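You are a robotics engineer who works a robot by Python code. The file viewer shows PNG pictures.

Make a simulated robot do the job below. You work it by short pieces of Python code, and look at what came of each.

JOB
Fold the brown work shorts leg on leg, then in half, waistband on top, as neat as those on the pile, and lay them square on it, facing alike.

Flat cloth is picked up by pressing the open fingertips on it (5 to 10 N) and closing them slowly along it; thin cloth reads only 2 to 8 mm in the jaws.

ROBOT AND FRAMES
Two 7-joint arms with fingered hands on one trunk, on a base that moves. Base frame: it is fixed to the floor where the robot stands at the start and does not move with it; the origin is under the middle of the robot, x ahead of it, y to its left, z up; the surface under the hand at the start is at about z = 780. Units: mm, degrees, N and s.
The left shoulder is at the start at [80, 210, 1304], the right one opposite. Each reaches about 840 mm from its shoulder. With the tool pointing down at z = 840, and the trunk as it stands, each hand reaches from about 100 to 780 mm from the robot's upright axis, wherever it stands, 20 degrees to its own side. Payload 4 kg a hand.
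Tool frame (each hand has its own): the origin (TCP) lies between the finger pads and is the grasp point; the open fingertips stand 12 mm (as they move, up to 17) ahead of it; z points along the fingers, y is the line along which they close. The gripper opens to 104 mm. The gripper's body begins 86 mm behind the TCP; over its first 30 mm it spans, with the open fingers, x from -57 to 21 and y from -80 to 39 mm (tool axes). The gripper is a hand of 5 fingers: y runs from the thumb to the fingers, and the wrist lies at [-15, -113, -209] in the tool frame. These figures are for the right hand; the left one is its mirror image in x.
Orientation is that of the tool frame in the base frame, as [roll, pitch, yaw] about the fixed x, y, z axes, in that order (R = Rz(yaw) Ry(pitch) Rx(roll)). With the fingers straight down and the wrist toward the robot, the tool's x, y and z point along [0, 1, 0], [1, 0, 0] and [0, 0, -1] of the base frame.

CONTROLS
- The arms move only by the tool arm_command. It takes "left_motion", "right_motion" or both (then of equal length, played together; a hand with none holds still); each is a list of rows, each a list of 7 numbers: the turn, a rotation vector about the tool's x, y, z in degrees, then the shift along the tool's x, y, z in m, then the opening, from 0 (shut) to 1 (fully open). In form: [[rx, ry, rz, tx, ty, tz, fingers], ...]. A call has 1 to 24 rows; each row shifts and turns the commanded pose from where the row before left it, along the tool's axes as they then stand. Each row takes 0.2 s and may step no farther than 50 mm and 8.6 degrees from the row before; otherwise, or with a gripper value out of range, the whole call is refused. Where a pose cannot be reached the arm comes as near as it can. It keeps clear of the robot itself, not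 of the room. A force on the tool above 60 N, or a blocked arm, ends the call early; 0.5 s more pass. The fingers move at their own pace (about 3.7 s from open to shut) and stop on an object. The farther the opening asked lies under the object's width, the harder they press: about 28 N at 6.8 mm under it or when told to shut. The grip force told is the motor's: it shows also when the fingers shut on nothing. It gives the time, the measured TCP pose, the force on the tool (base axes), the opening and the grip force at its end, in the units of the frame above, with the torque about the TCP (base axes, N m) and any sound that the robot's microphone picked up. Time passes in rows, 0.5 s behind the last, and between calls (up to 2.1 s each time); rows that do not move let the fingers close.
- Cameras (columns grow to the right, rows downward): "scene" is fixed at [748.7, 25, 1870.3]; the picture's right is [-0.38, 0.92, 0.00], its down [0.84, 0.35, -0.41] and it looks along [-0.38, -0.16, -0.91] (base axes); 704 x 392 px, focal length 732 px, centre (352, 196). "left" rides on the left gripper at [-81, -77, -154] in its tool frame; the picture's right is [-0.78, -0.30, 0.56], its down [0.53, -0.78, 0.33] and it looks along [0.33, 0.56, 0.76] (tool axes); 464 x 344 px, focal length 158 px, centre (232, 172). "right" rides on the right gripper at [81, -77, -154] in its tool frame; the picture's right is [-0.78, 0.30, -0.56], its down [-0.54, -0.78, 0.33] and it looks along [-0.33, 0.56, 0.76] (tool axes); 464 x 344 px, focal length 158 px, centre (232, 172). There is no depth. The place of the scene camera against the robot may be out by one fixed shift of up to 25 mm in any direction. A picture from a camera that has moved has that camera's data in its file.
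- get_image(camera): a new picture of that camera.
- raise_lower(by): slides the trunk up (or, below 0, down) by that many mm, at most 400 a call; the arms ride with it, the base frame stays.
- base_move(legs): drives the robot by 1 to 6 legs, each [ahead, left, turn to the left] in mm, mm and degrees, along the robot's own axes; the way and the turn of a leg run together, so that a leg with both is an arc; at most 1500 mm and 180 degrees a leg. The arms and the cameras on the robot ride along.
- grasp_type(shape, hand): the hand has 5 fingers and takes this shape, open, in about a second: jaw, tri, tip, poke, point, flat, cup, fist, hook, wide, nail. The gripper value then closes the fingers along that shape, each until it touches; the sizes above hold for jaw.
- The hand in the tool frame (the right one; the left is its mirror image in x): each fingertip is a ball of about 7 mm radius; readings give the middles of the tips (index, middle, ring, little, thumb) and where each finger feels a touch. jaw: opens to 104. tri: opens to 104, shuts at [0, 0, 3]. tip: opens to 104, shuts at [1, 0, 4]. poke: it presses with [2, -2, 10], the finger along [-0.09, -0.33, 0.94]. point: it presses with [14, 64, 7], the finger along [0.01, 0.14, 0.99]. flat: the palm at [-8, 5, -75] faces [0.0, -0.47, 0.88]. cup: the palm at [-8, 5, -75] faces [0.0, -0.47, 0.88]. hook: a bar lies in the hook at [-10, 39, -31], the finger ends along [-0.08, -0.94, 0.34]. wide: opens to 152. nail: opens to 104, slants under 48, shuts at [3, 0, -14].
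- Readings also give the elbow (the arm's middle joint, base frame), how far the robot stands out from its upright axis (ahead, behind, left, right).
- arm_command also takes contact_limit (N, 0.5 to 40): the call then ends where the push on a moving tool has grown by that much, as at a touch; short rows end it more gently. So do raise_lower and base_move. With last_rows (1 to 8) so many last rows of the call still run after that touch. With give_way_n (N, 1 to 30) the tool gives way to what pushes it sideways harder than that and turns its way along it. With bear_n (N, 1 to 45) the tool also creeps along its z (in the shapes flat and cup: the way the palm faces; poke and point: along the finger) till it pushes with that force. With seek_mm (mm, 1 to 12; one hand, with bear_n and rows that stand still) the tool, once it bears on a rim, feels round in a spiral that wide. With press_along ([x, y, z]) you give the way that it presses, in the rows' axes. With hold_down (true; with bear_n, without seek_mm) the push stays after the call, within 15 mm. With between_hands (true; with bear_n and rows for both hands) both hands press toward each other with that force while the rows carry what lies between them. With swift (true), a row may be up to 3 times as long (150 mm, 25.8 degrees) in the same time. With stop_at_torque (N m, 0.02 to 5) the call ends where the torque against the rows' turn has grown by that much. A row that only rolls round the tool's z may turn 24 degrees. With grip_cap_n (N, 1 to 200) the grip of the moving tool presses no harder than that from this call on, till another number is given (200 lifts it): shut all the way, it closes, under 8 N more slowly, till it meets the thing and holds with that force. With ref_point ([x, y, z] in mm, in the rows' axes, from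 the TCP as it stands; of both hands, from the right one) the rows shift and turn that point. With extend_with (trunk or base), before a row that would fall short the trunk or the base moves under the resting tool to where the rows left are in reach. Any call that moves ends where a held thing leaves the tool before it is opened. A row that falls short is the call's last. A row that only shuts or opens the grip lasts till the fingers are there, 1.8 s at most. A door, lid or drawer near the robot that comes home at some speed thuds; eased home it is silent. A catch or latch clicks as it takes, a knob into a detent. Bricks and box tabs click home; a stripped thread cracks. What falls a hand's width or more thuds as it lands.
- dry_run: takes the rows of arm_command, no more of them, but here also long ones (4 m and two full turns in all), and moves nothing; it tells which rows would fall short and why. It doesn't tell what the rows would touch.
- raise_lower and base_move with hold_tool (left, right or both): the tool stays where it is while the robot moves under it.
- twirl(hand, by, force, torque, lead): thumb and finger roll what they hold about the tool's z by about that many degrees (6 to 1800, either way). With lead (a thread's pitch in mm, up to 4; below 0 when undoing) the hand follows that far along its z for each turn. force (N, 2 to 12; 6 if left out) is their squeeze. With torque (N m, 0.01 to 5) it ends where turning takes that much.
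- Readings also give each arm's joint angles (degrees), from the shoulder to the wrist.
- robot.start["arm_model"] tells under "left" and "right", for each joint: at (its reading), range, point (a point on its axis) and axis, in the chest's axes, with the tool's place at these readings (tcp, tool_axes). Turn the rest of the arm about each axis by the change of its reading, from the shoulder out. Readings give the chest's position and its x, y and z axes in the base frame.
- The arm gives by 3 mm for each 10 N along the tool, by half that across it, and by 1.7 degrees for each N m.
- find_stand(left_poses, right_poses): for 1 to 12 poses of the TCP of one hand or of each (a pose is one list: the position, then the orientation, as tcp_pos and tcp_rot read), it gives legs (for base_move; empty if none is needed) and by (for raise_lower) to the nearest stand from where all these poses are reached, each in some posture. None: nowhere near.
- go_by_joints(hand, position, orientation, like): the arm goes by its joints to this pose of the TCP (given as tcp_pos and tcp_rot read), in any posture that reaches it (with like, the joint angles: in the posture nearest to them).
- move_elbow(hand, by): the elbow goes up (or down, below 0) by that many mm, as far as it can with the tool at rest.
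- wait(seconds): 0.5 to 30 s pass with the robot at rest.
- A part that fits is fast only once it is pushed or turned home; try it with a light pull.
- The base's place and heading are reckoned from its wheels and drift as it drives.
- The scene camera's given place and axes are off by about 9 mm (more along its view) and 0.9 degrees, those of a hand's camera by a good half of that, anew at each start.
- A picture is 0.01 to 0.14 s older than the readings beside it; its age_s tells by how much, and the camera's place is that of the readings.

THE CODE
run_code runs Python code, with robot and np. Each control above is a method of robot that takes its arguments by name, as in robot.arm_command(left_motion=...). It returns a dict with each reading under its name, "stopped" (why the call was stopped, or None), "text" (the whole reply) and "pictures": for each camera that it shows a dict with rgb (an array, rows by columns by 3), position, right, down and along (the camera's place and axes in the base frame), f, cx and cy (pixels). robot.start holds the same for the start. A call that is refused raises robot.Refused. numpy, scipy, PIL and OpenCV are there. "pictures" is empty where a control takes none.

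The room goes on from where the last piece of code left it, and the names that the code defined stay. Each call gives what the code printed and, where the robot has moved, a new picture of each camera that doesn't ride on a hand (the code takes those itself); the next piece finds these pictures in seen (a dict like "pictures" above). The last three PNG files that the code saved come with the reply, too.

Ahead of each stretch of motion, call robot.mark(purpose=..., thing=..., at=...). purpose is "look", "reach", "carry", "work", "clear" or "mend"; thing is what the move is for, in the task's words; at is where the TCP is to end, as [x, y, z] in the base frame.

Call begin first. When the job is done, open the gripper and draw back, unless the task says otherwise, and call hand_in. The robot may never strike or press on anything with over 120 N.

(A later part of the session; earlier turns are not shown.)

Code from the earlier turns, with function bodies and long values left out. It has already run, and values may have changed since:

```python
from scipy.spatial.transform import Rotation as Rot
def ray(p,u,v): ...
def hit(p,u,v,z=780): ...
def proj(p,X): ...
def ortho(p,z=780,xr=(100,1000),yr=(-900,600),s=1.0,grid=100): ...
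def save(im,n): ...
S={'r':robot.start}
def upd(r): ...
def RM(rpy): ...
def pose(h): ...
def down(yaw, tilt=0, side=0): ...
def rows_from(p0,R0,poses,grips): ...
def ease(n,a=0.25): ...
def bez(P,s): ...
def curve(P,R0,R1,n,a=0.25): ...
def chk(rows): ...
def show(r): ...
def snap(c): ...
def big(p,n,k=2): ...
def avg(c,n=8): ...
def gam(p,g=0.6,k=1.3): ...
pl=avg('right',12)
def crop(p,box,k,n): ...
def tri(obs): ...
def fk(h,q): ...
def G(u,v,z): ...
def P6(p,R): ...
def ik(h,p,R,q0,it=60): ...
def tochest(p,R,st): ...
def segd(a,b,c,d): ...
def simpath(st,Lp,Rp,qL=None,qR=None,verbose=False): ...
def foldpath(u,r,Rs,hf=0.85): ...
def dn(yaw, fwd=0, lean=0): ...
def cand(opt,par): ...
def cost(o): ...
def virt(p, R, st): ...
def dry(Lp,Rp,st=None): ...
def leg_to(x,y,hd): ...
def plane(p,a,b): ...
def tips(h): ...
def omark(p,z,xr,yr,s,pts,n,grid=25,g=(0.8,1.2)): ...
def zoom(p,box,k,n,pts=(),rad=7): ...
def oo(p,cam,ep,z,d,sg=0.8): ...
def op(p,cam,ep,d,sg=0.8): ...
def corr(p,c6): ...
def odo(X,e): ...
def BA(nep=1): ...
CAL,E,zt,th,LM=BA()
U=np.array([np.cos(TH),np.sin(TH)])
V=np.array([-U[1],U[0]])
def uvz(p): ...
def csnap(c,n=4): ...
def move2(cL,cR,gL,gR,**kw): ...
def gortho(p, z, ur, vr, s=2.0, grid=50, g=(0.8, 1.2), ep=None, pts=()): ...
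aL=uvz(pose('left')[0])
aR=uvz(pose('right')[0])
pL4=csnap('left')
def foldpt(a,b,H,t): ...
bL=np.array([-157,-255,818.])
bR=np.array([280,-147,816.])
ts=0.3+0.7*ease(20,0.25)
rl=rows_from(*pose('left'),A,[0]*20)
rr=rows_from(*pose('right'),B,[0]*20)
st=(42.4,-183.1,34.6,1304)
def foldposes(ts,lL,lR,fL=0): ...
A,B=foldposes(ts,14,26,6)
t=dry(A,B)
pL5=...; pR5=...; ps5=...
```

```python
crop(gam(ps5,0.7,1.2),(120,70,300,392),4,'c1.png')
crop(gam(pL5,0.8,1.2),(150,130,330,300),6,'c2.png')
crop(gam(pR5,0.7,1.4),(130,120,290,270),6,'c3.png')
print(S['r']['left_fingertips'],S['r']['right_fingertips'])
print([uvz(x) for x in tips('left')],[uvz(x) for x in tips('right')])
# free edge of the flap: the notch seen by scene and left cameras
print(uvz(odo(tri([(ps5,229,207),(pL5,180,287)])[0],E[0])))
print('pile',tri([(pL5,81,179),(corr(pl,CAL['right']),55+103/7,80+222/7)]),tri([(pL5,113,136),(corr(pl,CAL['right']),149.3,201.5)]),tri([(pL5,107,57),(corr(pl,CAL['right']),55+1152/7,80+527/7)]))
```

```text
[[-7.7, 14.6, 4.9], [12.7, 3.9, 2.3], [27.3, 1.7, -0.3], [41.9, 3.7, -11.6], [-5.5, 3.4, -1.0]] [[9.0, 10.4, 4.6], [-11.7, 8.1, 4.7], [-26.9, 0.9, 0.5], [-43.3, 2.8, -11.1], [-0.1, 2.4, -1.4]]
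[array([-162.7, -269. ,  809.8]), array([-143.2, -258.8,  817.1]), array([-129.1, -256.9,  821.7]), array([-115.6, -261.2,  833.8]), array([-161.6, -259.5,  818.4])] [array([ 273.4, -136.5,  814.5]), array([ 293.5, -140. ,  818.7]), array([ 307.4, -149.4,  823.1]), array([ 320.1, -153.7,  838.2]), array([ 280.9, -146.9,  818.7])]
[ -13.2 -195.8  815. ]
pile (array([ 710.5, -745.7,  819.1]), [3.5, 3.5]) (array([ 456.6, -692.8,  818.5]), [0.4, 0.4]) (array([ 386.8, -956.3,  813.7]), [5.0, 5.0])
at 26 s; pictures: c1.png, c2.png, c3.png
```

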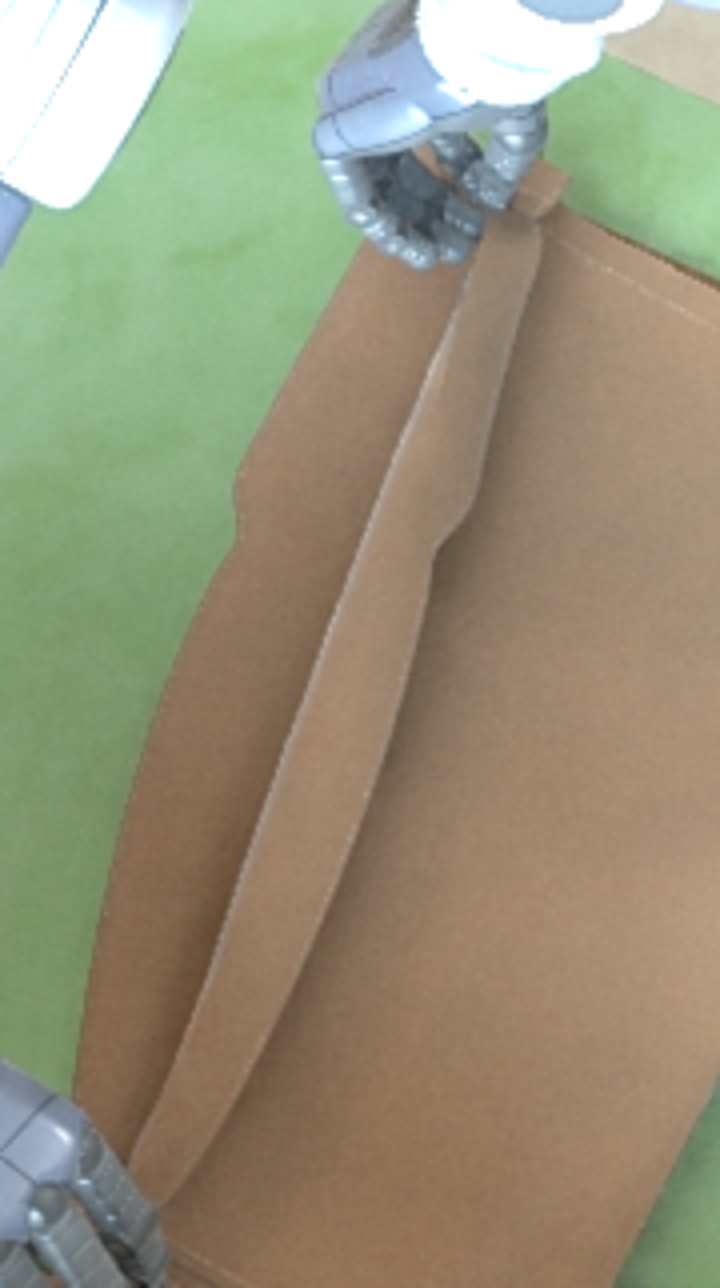

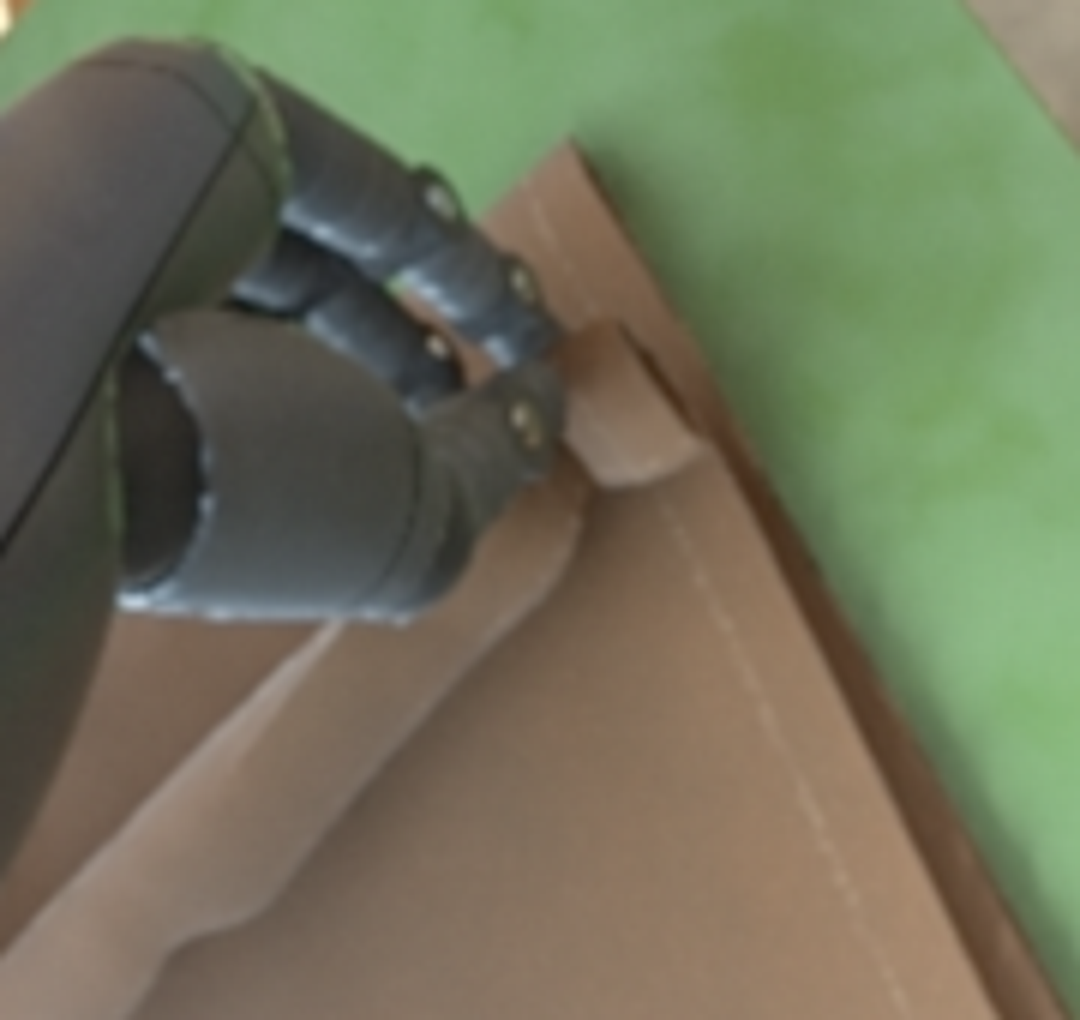

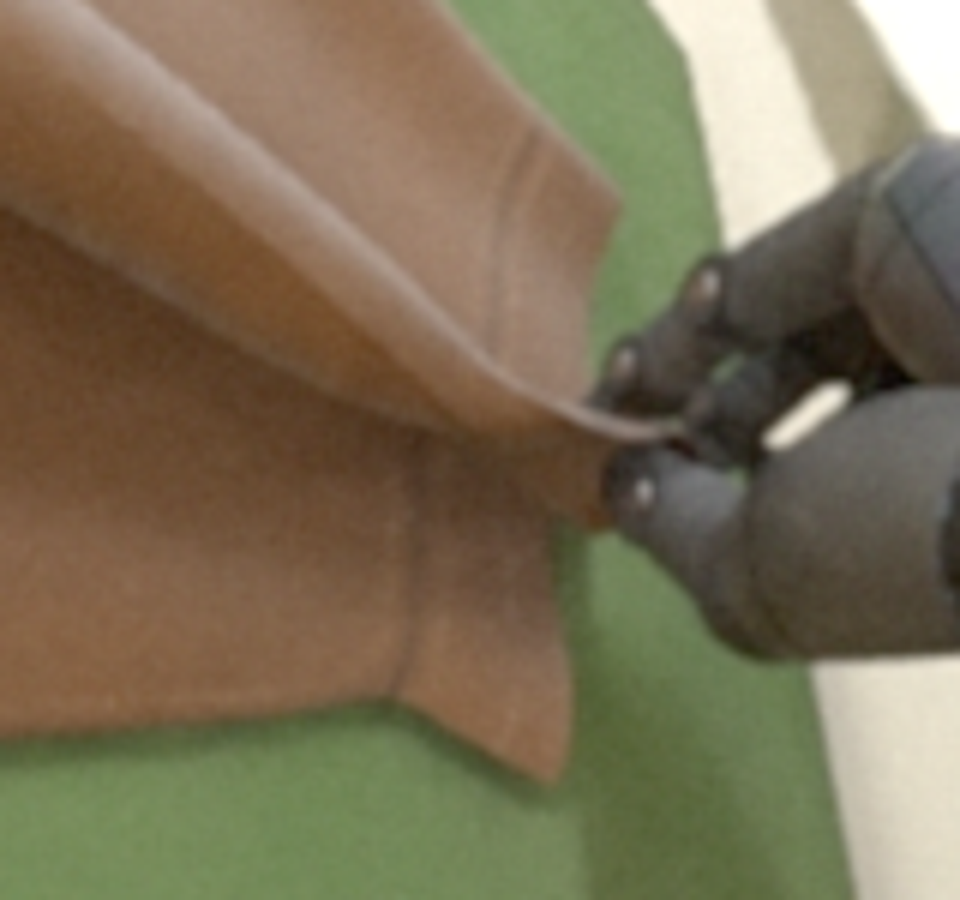

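```python
pL,RL=pose('left'); pR,RR=pose('right')
def D(du,dv,dz): return np.r_[du*U+dv*V,dz]
offL=[(-3,0,-2),(-7,0,-4),(-7,-3,-3),(-7,-6,-2),(-7,-9,-1),(-7,-13,0),(-7,-18,1),(-7,-24,3),(-7,-32,6),(-7,-42,12),(-6,-50,24),(-4,-54,40)]
offR=[(-2,0,-1),(-5,0,-2),(-5,-3,-1),(-5,-6,1),(-5,-9,2),(-5,-13,4),(-5,-18,6),(-5,-24,8),(-5,-32,12),(-6,-42,18),(-9,-50,30),(-14,-54,46)]
g=[0,0,.06,.12,.18,.24,.30,.36,.42,.48,.48,.48]
A=[(pL+D(*o),RL) for o in offL]; B=[(pR+D(*o),RR) for o in offR]
t=dry(A,B); print(t)
if t.startswith('every'):
    robot.mark(purpose="clear",thing="let go of the folded leg of the shorts",at=[float(x) for x in A[-1][0]])
    r=move2(A,B,g,g)
    pL6=csnap('left'); pR6=csnap('right'); ps6=csnap('scene'); big(gam(pL6,0.8,1.2),'left.png'); big(gam(pR6,0.8,1.2),'right.png')
    save(gortho(ps6,792,(-260,340),(-400,120),1.8,ep=E[0]),'o_scene.png')
```

```text
every row is in reach
left fingertips at the last pose, as now bent (base frame): [[225.0, -429.0, 849.0], [245.0, -422.0, 856.0], [260.0, -422.0, 860.0], [273.0, -428.0, 873.0], [228.0, -420.0, 858.0]]
right fingertips at the last pose, as now bent (base frame): [[666.0, -347.0, 860.0], [686.0, -352.0, 865.0], [698.0, -363.0, 870.0], [710.0, -369.0, 885.0], [672.0, -358.0, 864.0]]
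stopped None clock 28.7
left tcp_pos=[232.9, -418.1, 858.1] tcp_rot=[-166.4, -6.2, -5.2] force=[0.2, 0.2, -1.3] width=47.7 gripper_force=0.2 joint angles=[-66.7, 45.9, -57.7, 57.7, 38.9, -63.0, -19.3] elbow=[174.0, -59.0, 1087.0]
right tcp_pos=[672.2, -359.8, 862.3] tcp_rot=[154.2, 14.7, 169.4] force=[2.3, 1.4, -0.6] width=48.8 gripper_force=0.1 joint angles=[87.1, 42.0, -55.3, 42.6, 100.0, -81.6, -121.1] elbow=[332.0, -471.0, 1073.0]
base [42.4, -183.1, 34.6] chest [44.8, -182.7, 1303.7]
at 29 s; pictures: scene, left.png, right.png, o_scene.png
```

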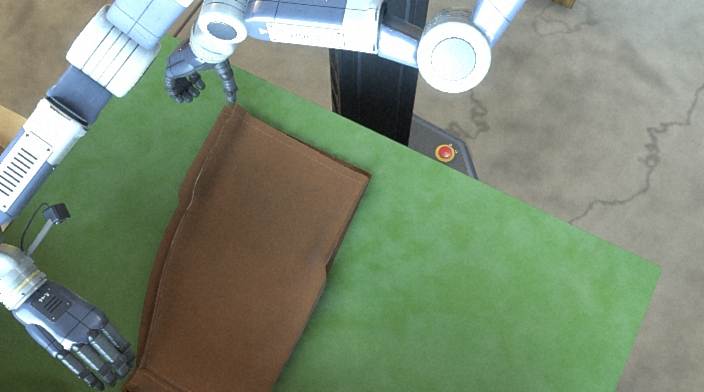

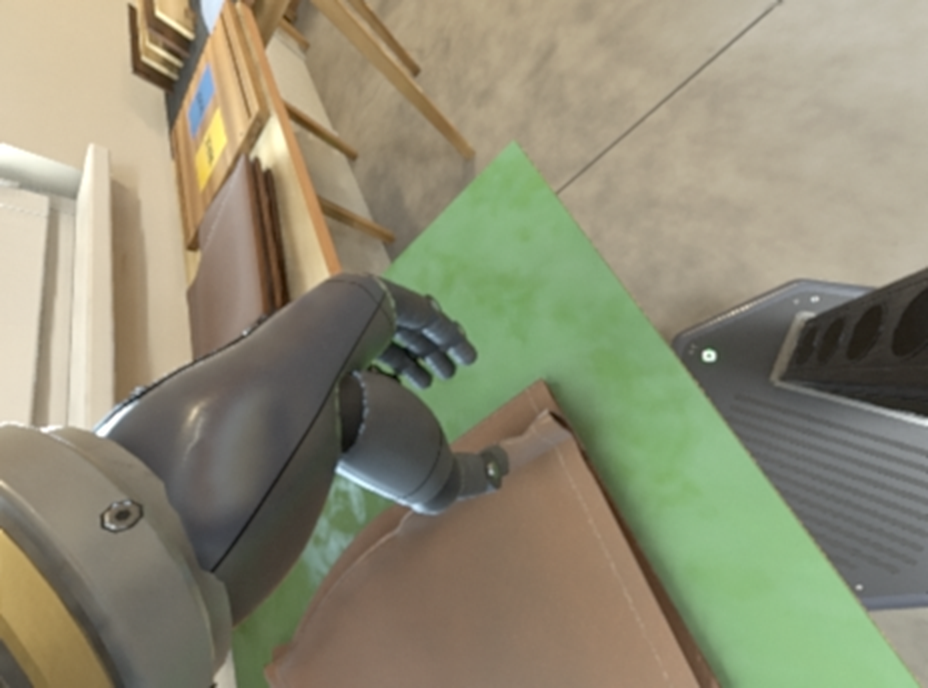

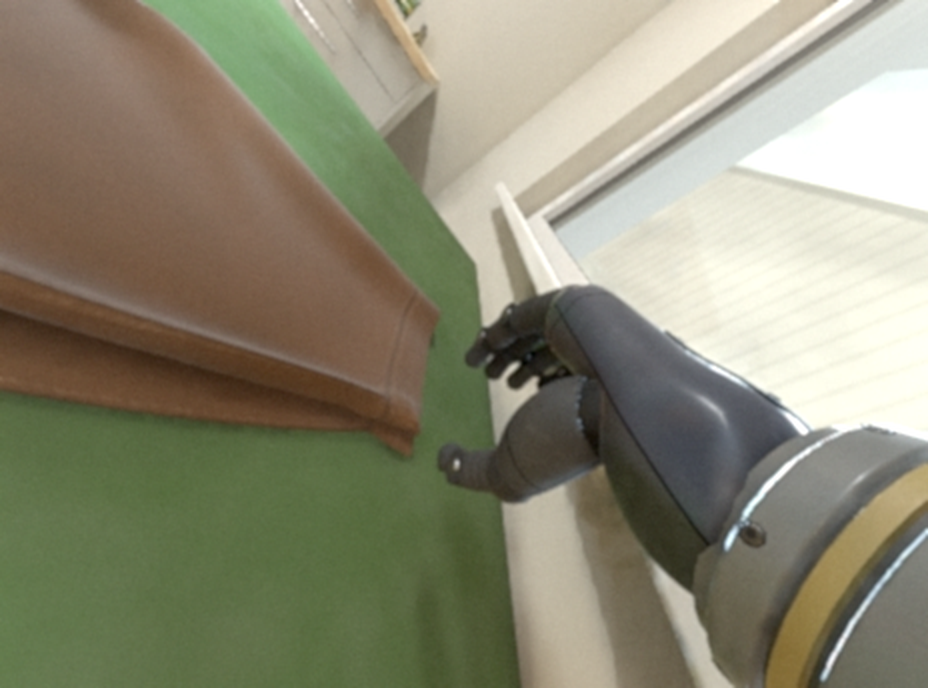

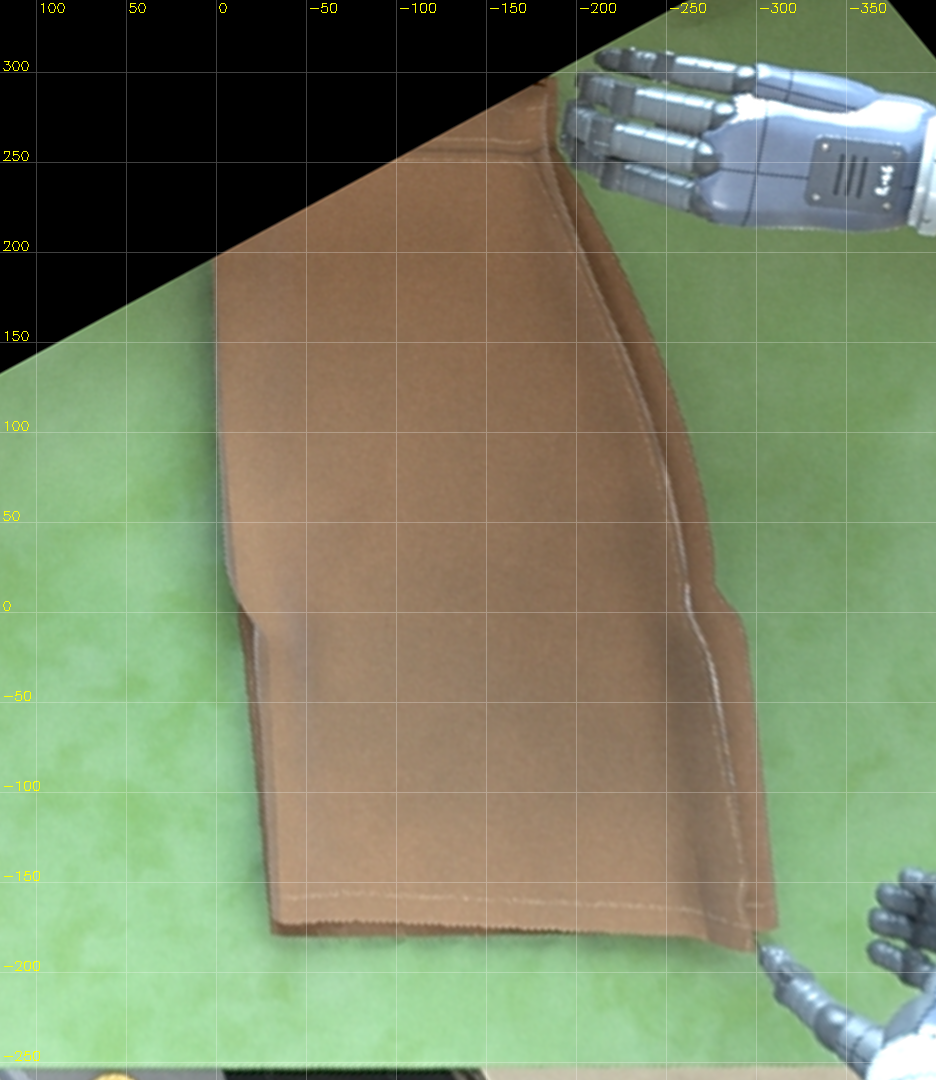

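```python
pL6=csnap('left'); pR6=csnap('right'); ps6=csnap('scene')
save(gortho(ps6,792,(-260,340),(-400,120),1.8,ep=E[0]),'o_scene.png')
crop(gam(pL6,0.8,1.2),(120,170,330,344),6,'c2.png')
crop(gam(pR6,0.7,1.4),(0,80,260,270),5,'c3.png')
print(robot.get_image(camera='scene')['text'][:300])
```

```text
taken
at 29 s; pictures: o_scene.png, c2.png, c3.png
```

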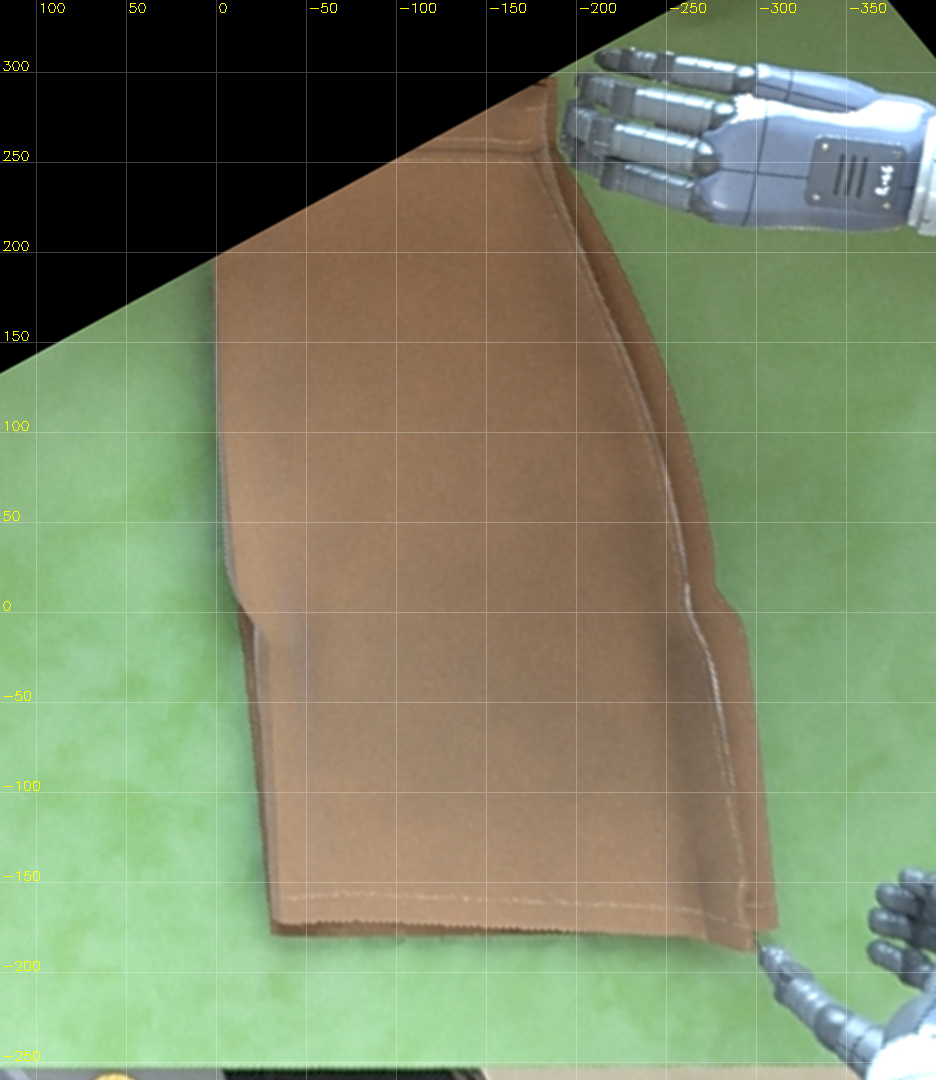

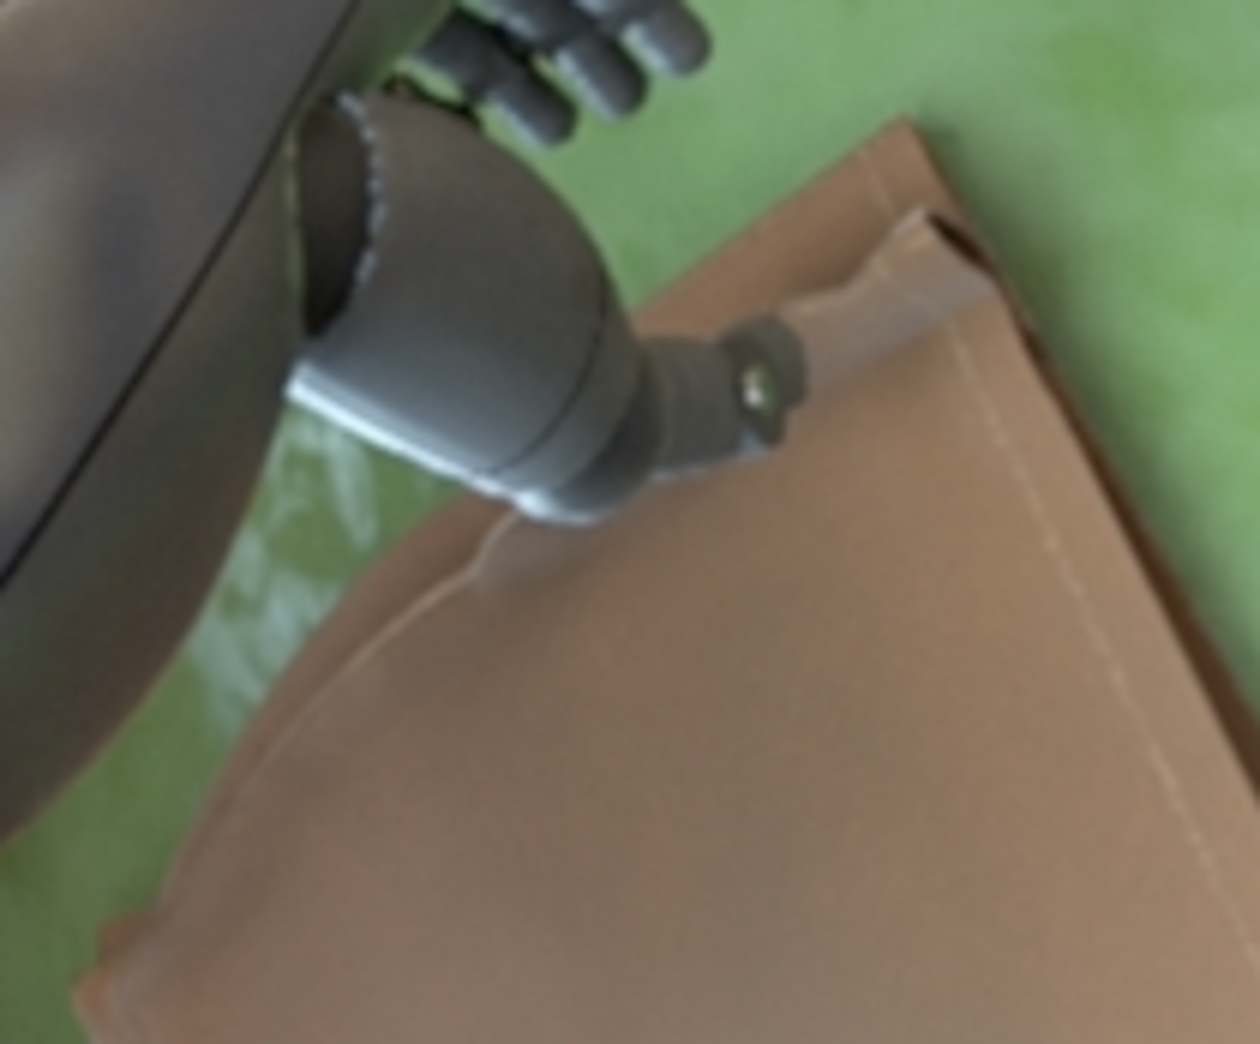

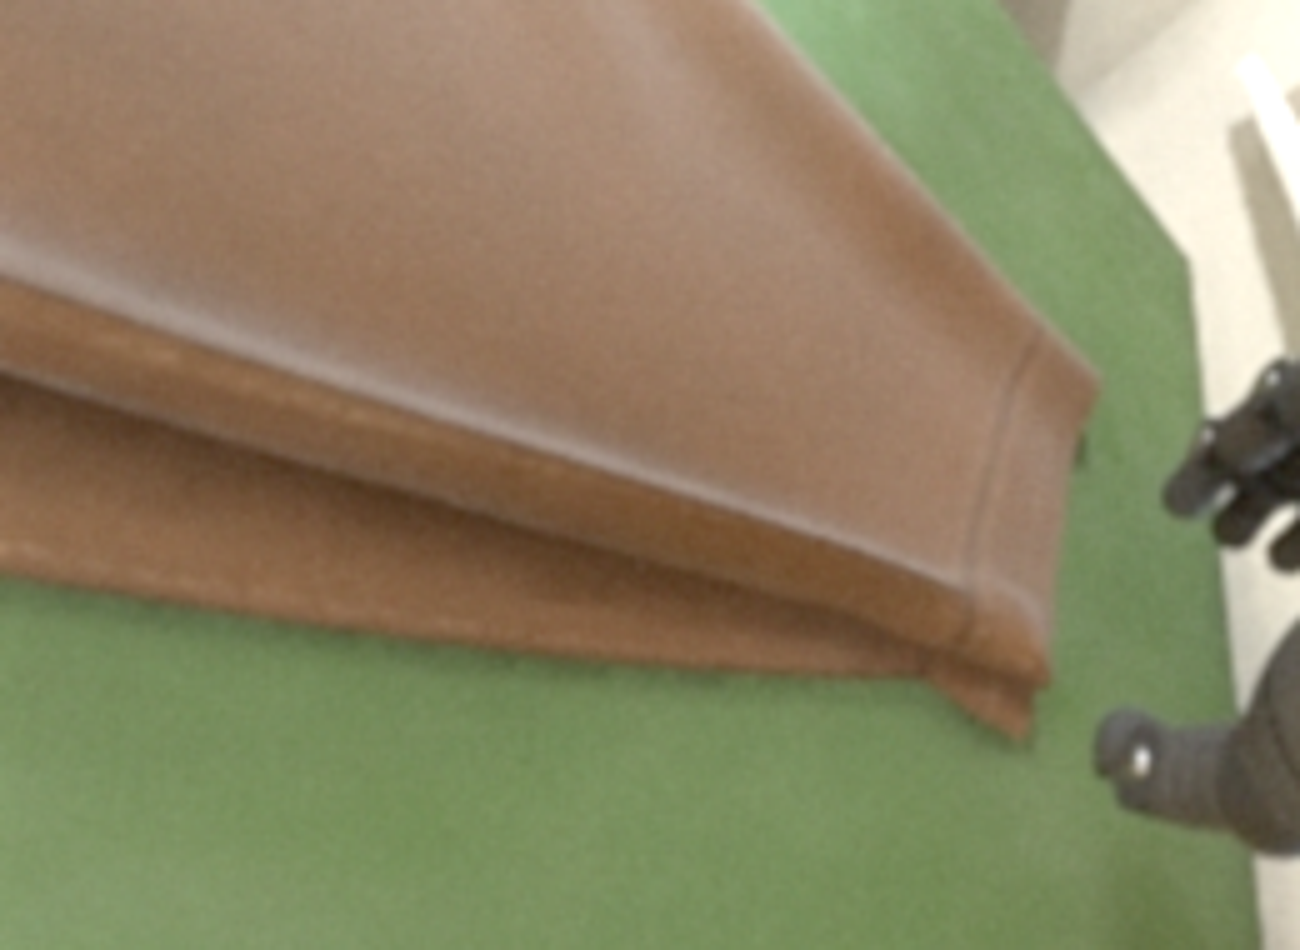

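```python
def unodo(X,e):
    c=np.array([42,-183,0.]); return Rot.from_euler('z',-e[2],degrees=True).apply(np.array(X,float)-c-[e[0],e[1],0])+c
def sodo(p,e):
    # scene camera expressed in the present odometry frame
    q=dict(p); Rz=Rot.from_euler('z',e[2],degrees=True); q['position']=odo(p['position'],e)
    for k in ['right','down','along']: q[k]=Rz.apply(p[k])
    return q
so=sodo(ps6,E[0])
def sp(u,v,z=792): return proj(so,G(u,v,z))[0]
for nm,a,b in [('top notch',(2,-263),(120+470/6,170+573/6)),('top hem corner',(-187,-298),(120+925/6,170+210/6)),('bottom hem corner',(-175,-312),(120+905/6,170+117/6)),('stitch',(-172,-291),(120+885/6,170+268/6))]:
    X,e=tri([(so,*sp(*a)),(pL6,*b)]); print(nm,uvz(X),e)
for nm,a,b in [('top seam',(256,-176),(965/5,80+585/5)),('bottom seam',(257,-188),(925/5,80+675/5))]:
    X,e=tri([(so,*sp(*a)),(pR6,*b)]); print(nm,uvz(X),e)
print('centre waist',uvz(hit(pR6,1100/5,80+380/5,800)),uvz(hit(pR6,1100/5,80+380/5,795)),'top corner',uvz(hit(pR6,1048/5,80+683/5,797)),'bottom corner',uvz(hit(pR6,1025/5,80+738/5,787)))
crop(gam(ps6,0.7,1.2),(110,90,290,392),4,'c1.png')
save(gortho(pR6,795,(-60,340),(-330,70),2.5),'o_right.png')
```

```text
top notch [   3.1 -260.2  796.4] [0.9, 0.9]
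top hem corner [-180.9 -291.7  805.5] [0.3, 0.3]
bottom hem corner [-179.3 -315.5  782.4] [0.9, 0.9]
stitch [-166.2 -284.6  805.4] [0.4, 0.4]
top seam [ 254.3 -172.   800.3] [2.3, 2.3]
bottom seam [ 257.4 -191.1  784.1] [0.7, 0.7]
centre waist [301.    4.3 800. ] [306.3  16.2 795. ] top corner [ 293. -179.  797.] bottom corner [ 296.1 -192.4  787. ]
at 29 s; pictures: c1.png, o_right.png
```

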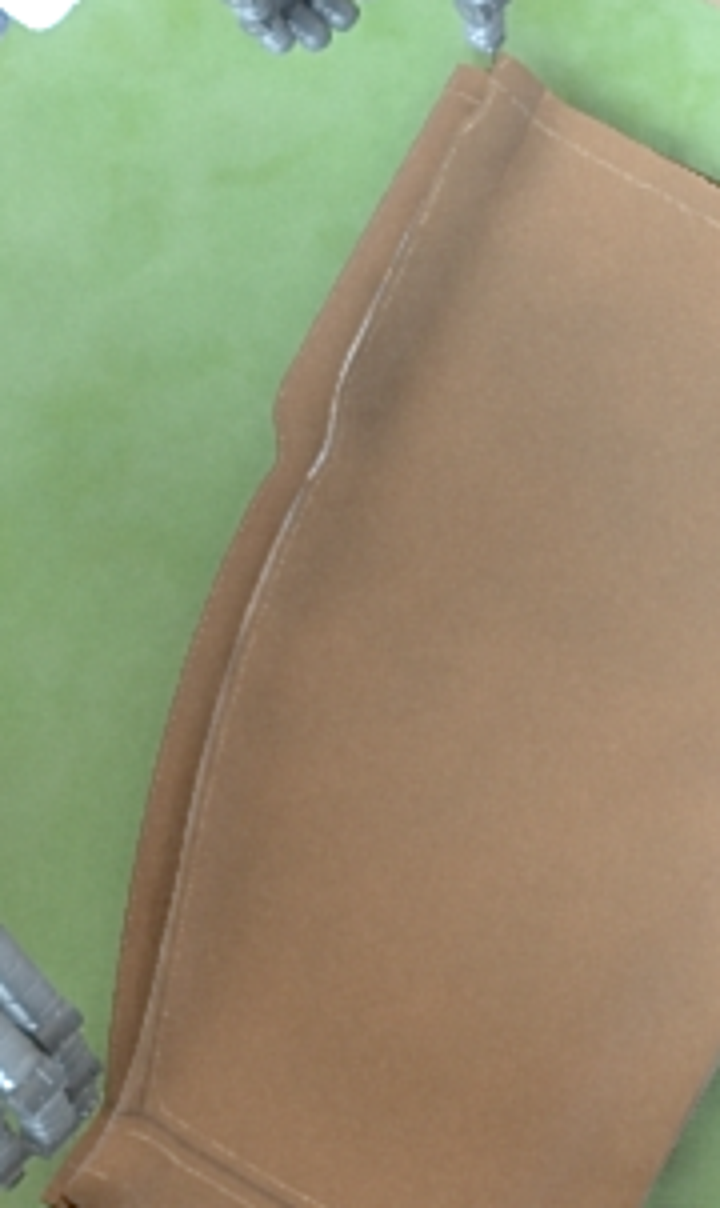

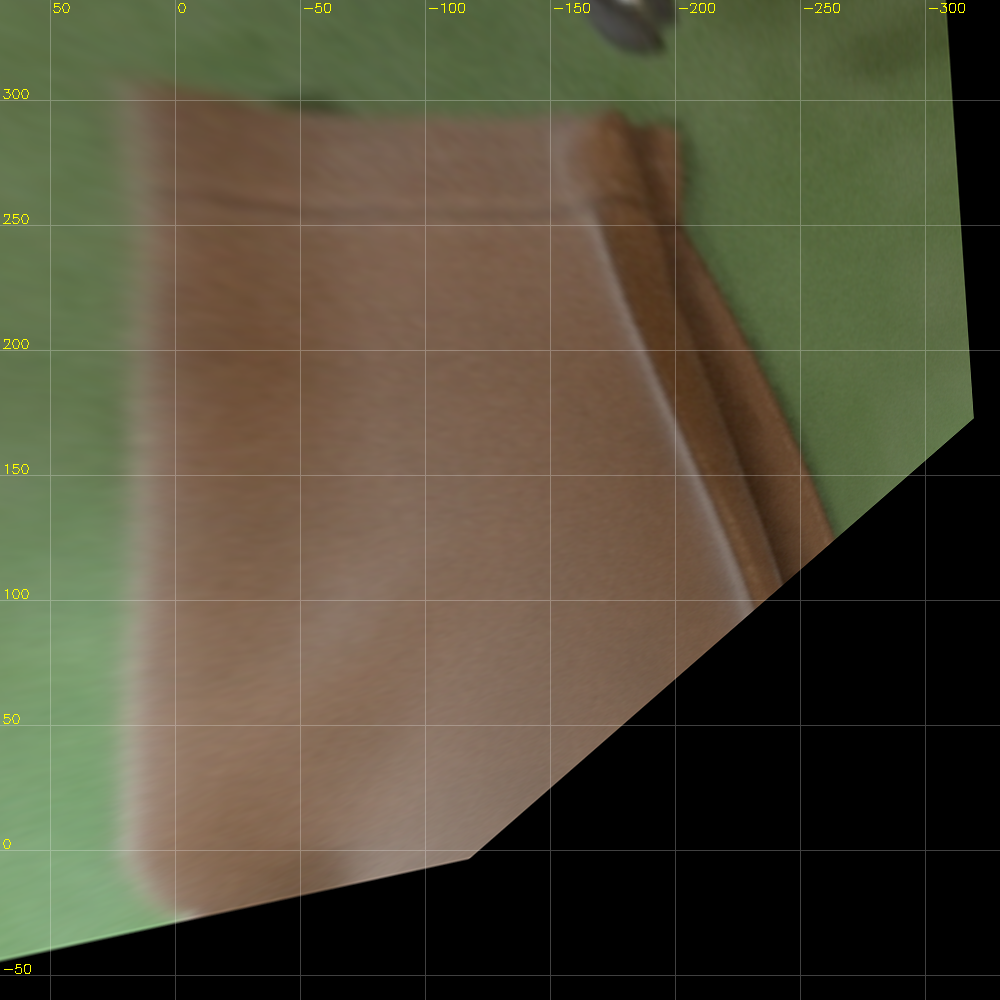

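```python
RL1=dn(83.5-15,0,-4); RR1=dn(83.5+15,0,4)
hL=G(30,-45,880); hR=G(30,-232,880)
for nm,p,R,c in [('L',hL,RL1,[-81,-77,-154]),('R',hR,RR1,[81,-77,-154])]: print(nm,'camera',uvz(p+R.apply(c)))
n=14
pL,RL=pose('left'); pR,RR=pose('right')
cL=curve([pL,[300,-280,910],hL+[0,0,15],hL],RL,RL1,n,0.25)
cR=curve([pR,[600,-385,915],hR+[20,-10,15],hR],RR,RR1,n,0.25)
g=list(np.linspace(0.48,0.68,8))+[0.68]*(n-8)
rl=rows_from(pL,RL,cL,g); rr=rows_from(pR,RR,cR,g); print(chk(rl),chk(rr))
print(robot.dry_run(left_motion=rl,right_motion=rr)['text'])
st=(42.4,-183.1,34.6,1304)
print(simpath(st,cL[::2]+cL[-1:],cR[::2]+cR[-1:],S['r']['left_joint angles'],S['r']['right_joint angles'],True))
print('floor things',hit(pL6,235,77,0).round(),hit(pL6,209,36,0).round(),hit(pL6,196,120,0).round(),hit(pL6,177,78,0).round())
# base outline from two views
for nm,a,b in [('green lamp',(348,163.5),(354.5,177.5)),]:
    print(nm,tri([(pL5,*a),(pL6,*b),(pL4,306,147)]))
Rb=Rot.from_euler('z',-34.6,degrees=True)
for z in [250,300]:
    print(z,[Rb.apply(hit(pL4,*uv,z)-[42.4,-183.1,0]).round()[:2].tolist() for uv in [(383,123),(422,156),(407,206),(360,222),(306,147),(300,141),(326,150),(368,160)]])
```

```text
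L camera [ -65.3  -92.4 1037.7]
R camera [ -65.3 -184.6 1037.7]
(np.float64(7.11), np.float64(31.8), 14) (np.float64(7.44), np.float64(23.7), 14)
right hand would fall short: row 5 (row 5: the arm would meet the other arm; short by 18.0 mm and 6.0 degrees; another posture of the arm reaches the last pose; with extend_with the robot looks for a place from which the rows are in reach)
left fingertips at the last pose, as now bent (base frame): [[482.0, -195.0, 878.0], [488.0, -179.0, 877.0], [495.0, -163.0, 880.0], [502.0, -149.0, 891.0], [425.0, -166.0, 877.0]]
right fingertips at the last pose, as now bent (base frame): [[463.0, -352.0, 877.0], [466.0, -369.0, 876.0], [468.0, -386.0, 879.0], [473.0, -400.0, 890.0], [401.0, -367.0, 876.0]]
[-66.  46. -58.  58.  39. -63. -19.] 0 [  87.   42.  -54.   43.   99.  -82. -120.] 0 clr 109 body 153 elb [ 179.   28. 1088.] [  72. -400. 1072.]
[-58.  42. -59.  67.  34. -65. -13.] 0 [  97.   35.  -55.   58.   91.  -80. -107.] 0 clr 104 body 160 elb [ 195.   58. 1073.] [  42. -366. 1051.]
[-45.  35. -58.  77.  27. -67.  -5.] 0 [104.  18. -41.  79.  69. -85. -91.] 0 clr 99 body 174 elb [ 206.  105. 1054.] [  47. -281. 1014.]
[-36.  31. -56.  82.  22. -67.  -1.] 0 [101.   3. -26.  95.  54. -90. -82.] 0 clr 109 body 193 elb [ 204.  140. 1041.] [  70. -207. 1004.]
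[-30.  28. -53.  83.  19. -66.   4.] 0 [ 96.  -9. -14. 108.  45. -89. -74.] 0 clr 148 body 165 elb [ 201.  159. 1035.] [  79. -144. 1011.]
[-27.  28. -48.  80.  16. -62.  11.] 0 [ 90. -20.  -6. 117.  38. -83. -66.] 0 clr 174 body 117 elb [ 202.  166. 1034.] [  76.  -85. 1030.]
[-26.  29. -46.  76.  14. -59.  16.] 0 [ 85. -28.  -2. 121.  34. -76. -60.] 0 clr 186 body 89 elb [ 205.  164. 1036.] [  64.  -53. 1047.]
[-26.  29. -46.  75.  14. -58.  17.] 0 [ 81. -28.   0. 121.  34. -74. -57.] 0 clr 187 body 79 elb [ 205.  164. 1036.] [  53.  -51. 1050.]
(0, 99, 1004, 544, 79)
floor things [  160. -1469.     0.] [   89. -2065.     0.] [  664. -1517.     0.] [  597. -2141.     0.]
green lamp (array([  81.3, -374. ,  252.1]), [0.1, 0.1, 0.0])
250 [[-243.0, 98.0], [-109.0, 240.0], [94.0, 242.0], [209.0, 133.0], [-77.0, -180.0], [-108.0, -224.0], [-77.0, -81.0], [-59.0, 91.0]]
300 [[-211.0, 99.0], [-86.0, 233.0], [106.0, 234.0], [214.0, 132.0], [-55.0, -162.0], [-84.0, -204.0], [-55.0, -69.0], [-38.0, 93.0]]
at 29 s; pictures: scene
```

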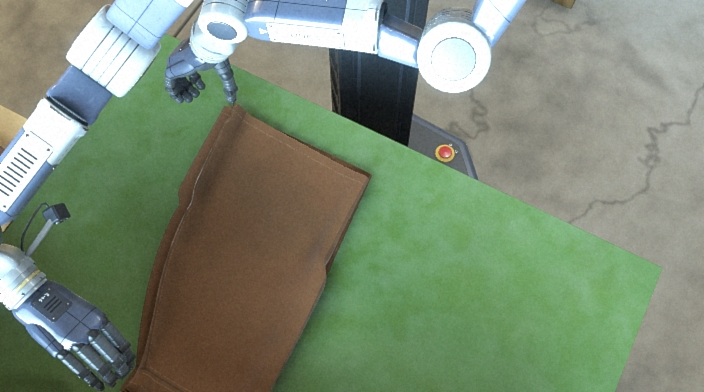

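```python
mR=G(140,-262,900); RRm=dn(135,6,14)
n=12
cL=curve([pL,[300,-280,910],hL+[0,0,15],hL],RL,RL1,n,0.25)
cR=curve([pR,mR],RR,RRm,n,0.35)
g=list(np.linspace(0.48,0.68,8))+[0.68]*(n-8)
rl=rows_from(pL,RL,cL,g); rr=rows_from(pR,RR,cR,g); print(chk(rl),chk(rr))
print(robot.dry_run(left_motion=rl,right_motion=rr)['text'])
def simseq(seq,qL,qR):
    for st_,a,b in seq:
        qL,eL,aL_,tL=ik('left',*tochest(*a,st_),qL); qR,eR,aR_,tR=ik('right',*tochest(*b,st_),qR)
        A_=[aL_[1],aL_[3],aL_[5],tL];B_=[aR_[1],aR_[3],aR_[5],tR]
        c=min(segd(A_[i],A_[i+1],B_[j],B_[j+1]) for i in range(3) for j in range(3))
        print(np.round(st_[:3]),qL.round(),round(eL),qR.round(),round(eR),'clr',round(c),'ext',round(np.linalg.norm(aL_[5]-aL_[1])),round(np.linalg.norm(aR_[5]-aR_[1])),'elb z',round(aL_[3][2]+st_[3]),round(aR_[3][2]+st_[3]))
    return qL,qR
st2=np.array([*G(-530,-180,0)[:2],-6.5,1304]); print(st2)
seq=[(st,a,b) for a,b in list(zip(cL,cR))[1::2]]+[(np.array(st)+(st2-np.array(st))*s,cL[-1],cR[-1]) for s in np.linspace(0.2,1,5)]
seq+=[(st2,(G(30,-45,z),RL1),(G(30,-232,z),RR1)) for z in [860,800,950,1100]]
q=simseq(seq,S['r']['left_joint angles'],S['r']['right_joint angles'])
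```

```text
(np.float64(8.35), np.float64(37.4), 12) (np.float64(5.33), np.float64(18.7), 12)
every row is in reach
left fingertips at the last pose, as now bent (base frame): [[482.0, -195.0, 878.0], [488.0, -179.0, 877.0], [495.0, -163.0, 880.0], [502.0, -149.0, 891.0], [425.0, -166.0, 877.0]]
right fingertips at the last pose, as now bent (base frame): [[557.0, -378.0, 905.0], [569.0, -390.0, 904.0], [580.0, -403.0, 906.0], [591.0, -414.0, 917.0], [516.0, -426.0, 889.0]]
[-117.96966199 -247.84523072   -6.5        1304.        ]
[  42. -183.   35.] [-61.  43. -58.  63.  36. -64. -15.] 0 [  89.   40.  -54.   45.   98.  -81. -118.] 0 clr 113 ext 490 539 elb z 1079 1069
[  42. -183.   35.] [-47.  36. -58.  76.  28. -67.  -6.] 0 [  97.   35.  -55.   57.   90.  -81. -107.] 0 clr 140 ext 448 508 elb z 1056 1051
[  42. -183.   35.] [-36.  31. -56.  82.  22. -67.  -1.] 0 [104.  25. -47.  70.  76. -85. -95.] 0 clr 175 ext 425 467 elb z 1041 1026
[  42. -183.   35.] [-29.  28. -52.  83.  18. -65.   5.] 0 [103.  15. -32.  82.  63. -93. -86.] 0 clr 206 ext 424 428 elb z 1034 1010
[  42. -183.   35.] [-26.  29. -47.  78.  15. -61.  13.] 0 [100.  10. -22.  89.  57. -96. -81.] 0 clr 240 ext 441 401 elb z 1035 1006
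[  42. -183.   35.] [-26.  29. -45.  75.  14. -58.  17.] 0 [ 95.   9. -15.  91.  55. -98. -79.] 0 clr 244 ext 452 393 elb z 1036 1005
[  10. -196.   26.] [-18.  28. -43.  76.  14. -59.  14.] 0 [ 80.  12. -21.  88.  55. -88. -72.] 0 clr 244 ext 450 404 elb z 1032 1007
[ -22. -209.   18.] [-10.  26. -40.  77.  14. -59.  11.] 0 [ 66.  18. -28.  81.  57. -77. -65.] 0 clr 244 ext 446 429 elb z 1029 1014
[ -54. -222.   10.] [ -1.  25. -36.  78.  14. -60.   7.] 0 [ 50.  27. -34.  71.  60. -67. -59.] 0 clr 244 ext 441 465 elb z 1025 1031
[ -86. -235.    2.] [  8.  23. -33.  79.  15. -61.   2.] 0 [ 33.  38. -37.  56.  66. -58. -58.] 0 clr 244 ext 437 510 elb z 1021 1059
[-118. -248.   -6.] [ 18.  22. -28.  80.  17. -61.  -4.] 0 [ 13.  51. -36.  35.  75. -52. -64.] 0 clr 244 ext 434 561 elb z 1019 1103
[-118. -248.   -6.] [ 18.  21. -29.  77.  17. -58.  -5.] 0 [ 18.  28. -50.  74.  14. -55.  17.] 0 clr 187 ext 445 455 elb z 1018 1033
[-118. -248.   -6.] [ 17.  20. -29.  67.  18. -47.  -8.] 0 [ 16.  26. -50.  64.  13. -44.  17.] 0 clr 187 ext 480 489 elb z 1016 1030
[-118. -248.   -6.] [ 18.  27. -28.  88.  18. -73.  -1.] 0 [ 18.  34. -48.  85.  17. -70.  19.] 0 clr 187 ext 404 415 elb z 1028 1048
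[-118. -248.   -6.] [ 15.  45. -25.  95.  24. -97.   7.] 0 [ 14.  52. -41.  92.  28. -92.  24.] 0 clr 187 ext 375 387 elb z 1081 1109
at 29 s; pictures: scene
```

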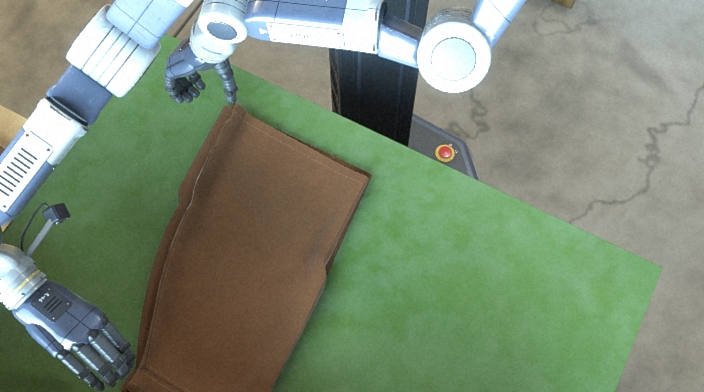

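```python
robot.mark(purpose="reach",thing="middle of the leg-on-leg folded shorts",at=[float(x) for x in hL])
r=upd(robot.arm_command(left_motion=rl,right_motion=rr)); show(r)
if r['stopped'] is None:
    pL7=csnap('left'); pR7=csnap('right')
    lg=leg_to(*st2[:3]); print(lg)
    r=upd(robot.base_move(legs=[lg],hold_tool="both")); show(r)
    pL8=csnap('left'); pR8=csnap('right'); ps8=csnap('scene')
    save(gortho(pL8,792,(-260,340),(-520,120),1.6),'o_left.png'); save(gortho(pR8,792,(-260,340),(-520,120),1.6),'o_right.png')
    save(gortho(ps8,792,(-260,340),(-520,120),1.6,ep=E[0]),'o_scene.png')
```

```text
stopped None clock 31.8
left tcp_pos=[455.5, -177.2, 880.8] tcp_rot=[179.2, 3.8, 68.1] force=[0.3, 0.2, 0.3] width=70.2 gripper_force=0.0 joint angles=[-27.1, 29.0, -44.1, 75.5, 13.8, -59.1, 15.8] elbow=[118.0, 69.0, 1034.0]
right tcp_pos=[538.8, -405.1, 900.3] tcp_rot=[165.2, -4.2, 134.8] force=[1.9, -1.3, 0.0] width=70.4 gripper_force=0.0 joint angles=[106.0, 8.9, -27.2, 91.5, 56.7, -97.2, -78.4] elbow=[228.0, -338.0, 1004.0]
base [42.4, -183.1, 34.6] chest [44.7, -181.4, 1303.1]
[-175.01854326065174, -24.395302476482655, -41.1]
stopped None clock 38.1
left tcp_pos=[458.0, -166.9, 881.1] tcp_rot=[178.9, 3.7, 68.9] force=[-0.9, -0.5, 0.1] width=70.2 gripper_force=0.0 joint angles=[15.7, 21.1, -25.3, 80.7, 16.4, -62.1, -5.8] elbow=[74.0, -18.0, 1017.0]
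right tcp_pos=[545.4, -393.6, 900.3] tcp_rot=[165.2, -4.3, 135.4] force=[0.9, -3.2, -0.1] width=70.4 gripper_force=0.0 joint angles=[15.3, 50.8, -40.7, 36.9, 78.1, -50.7, -61.8] elbow=[149.0, -553.0, 1102.0]
base [-112.9, -242.2, -5.1] chest [-110.2, -244.9, 1303.4]
at 38 s; pictures: scene, o_left.png, o_right.png, o_scene.png
```

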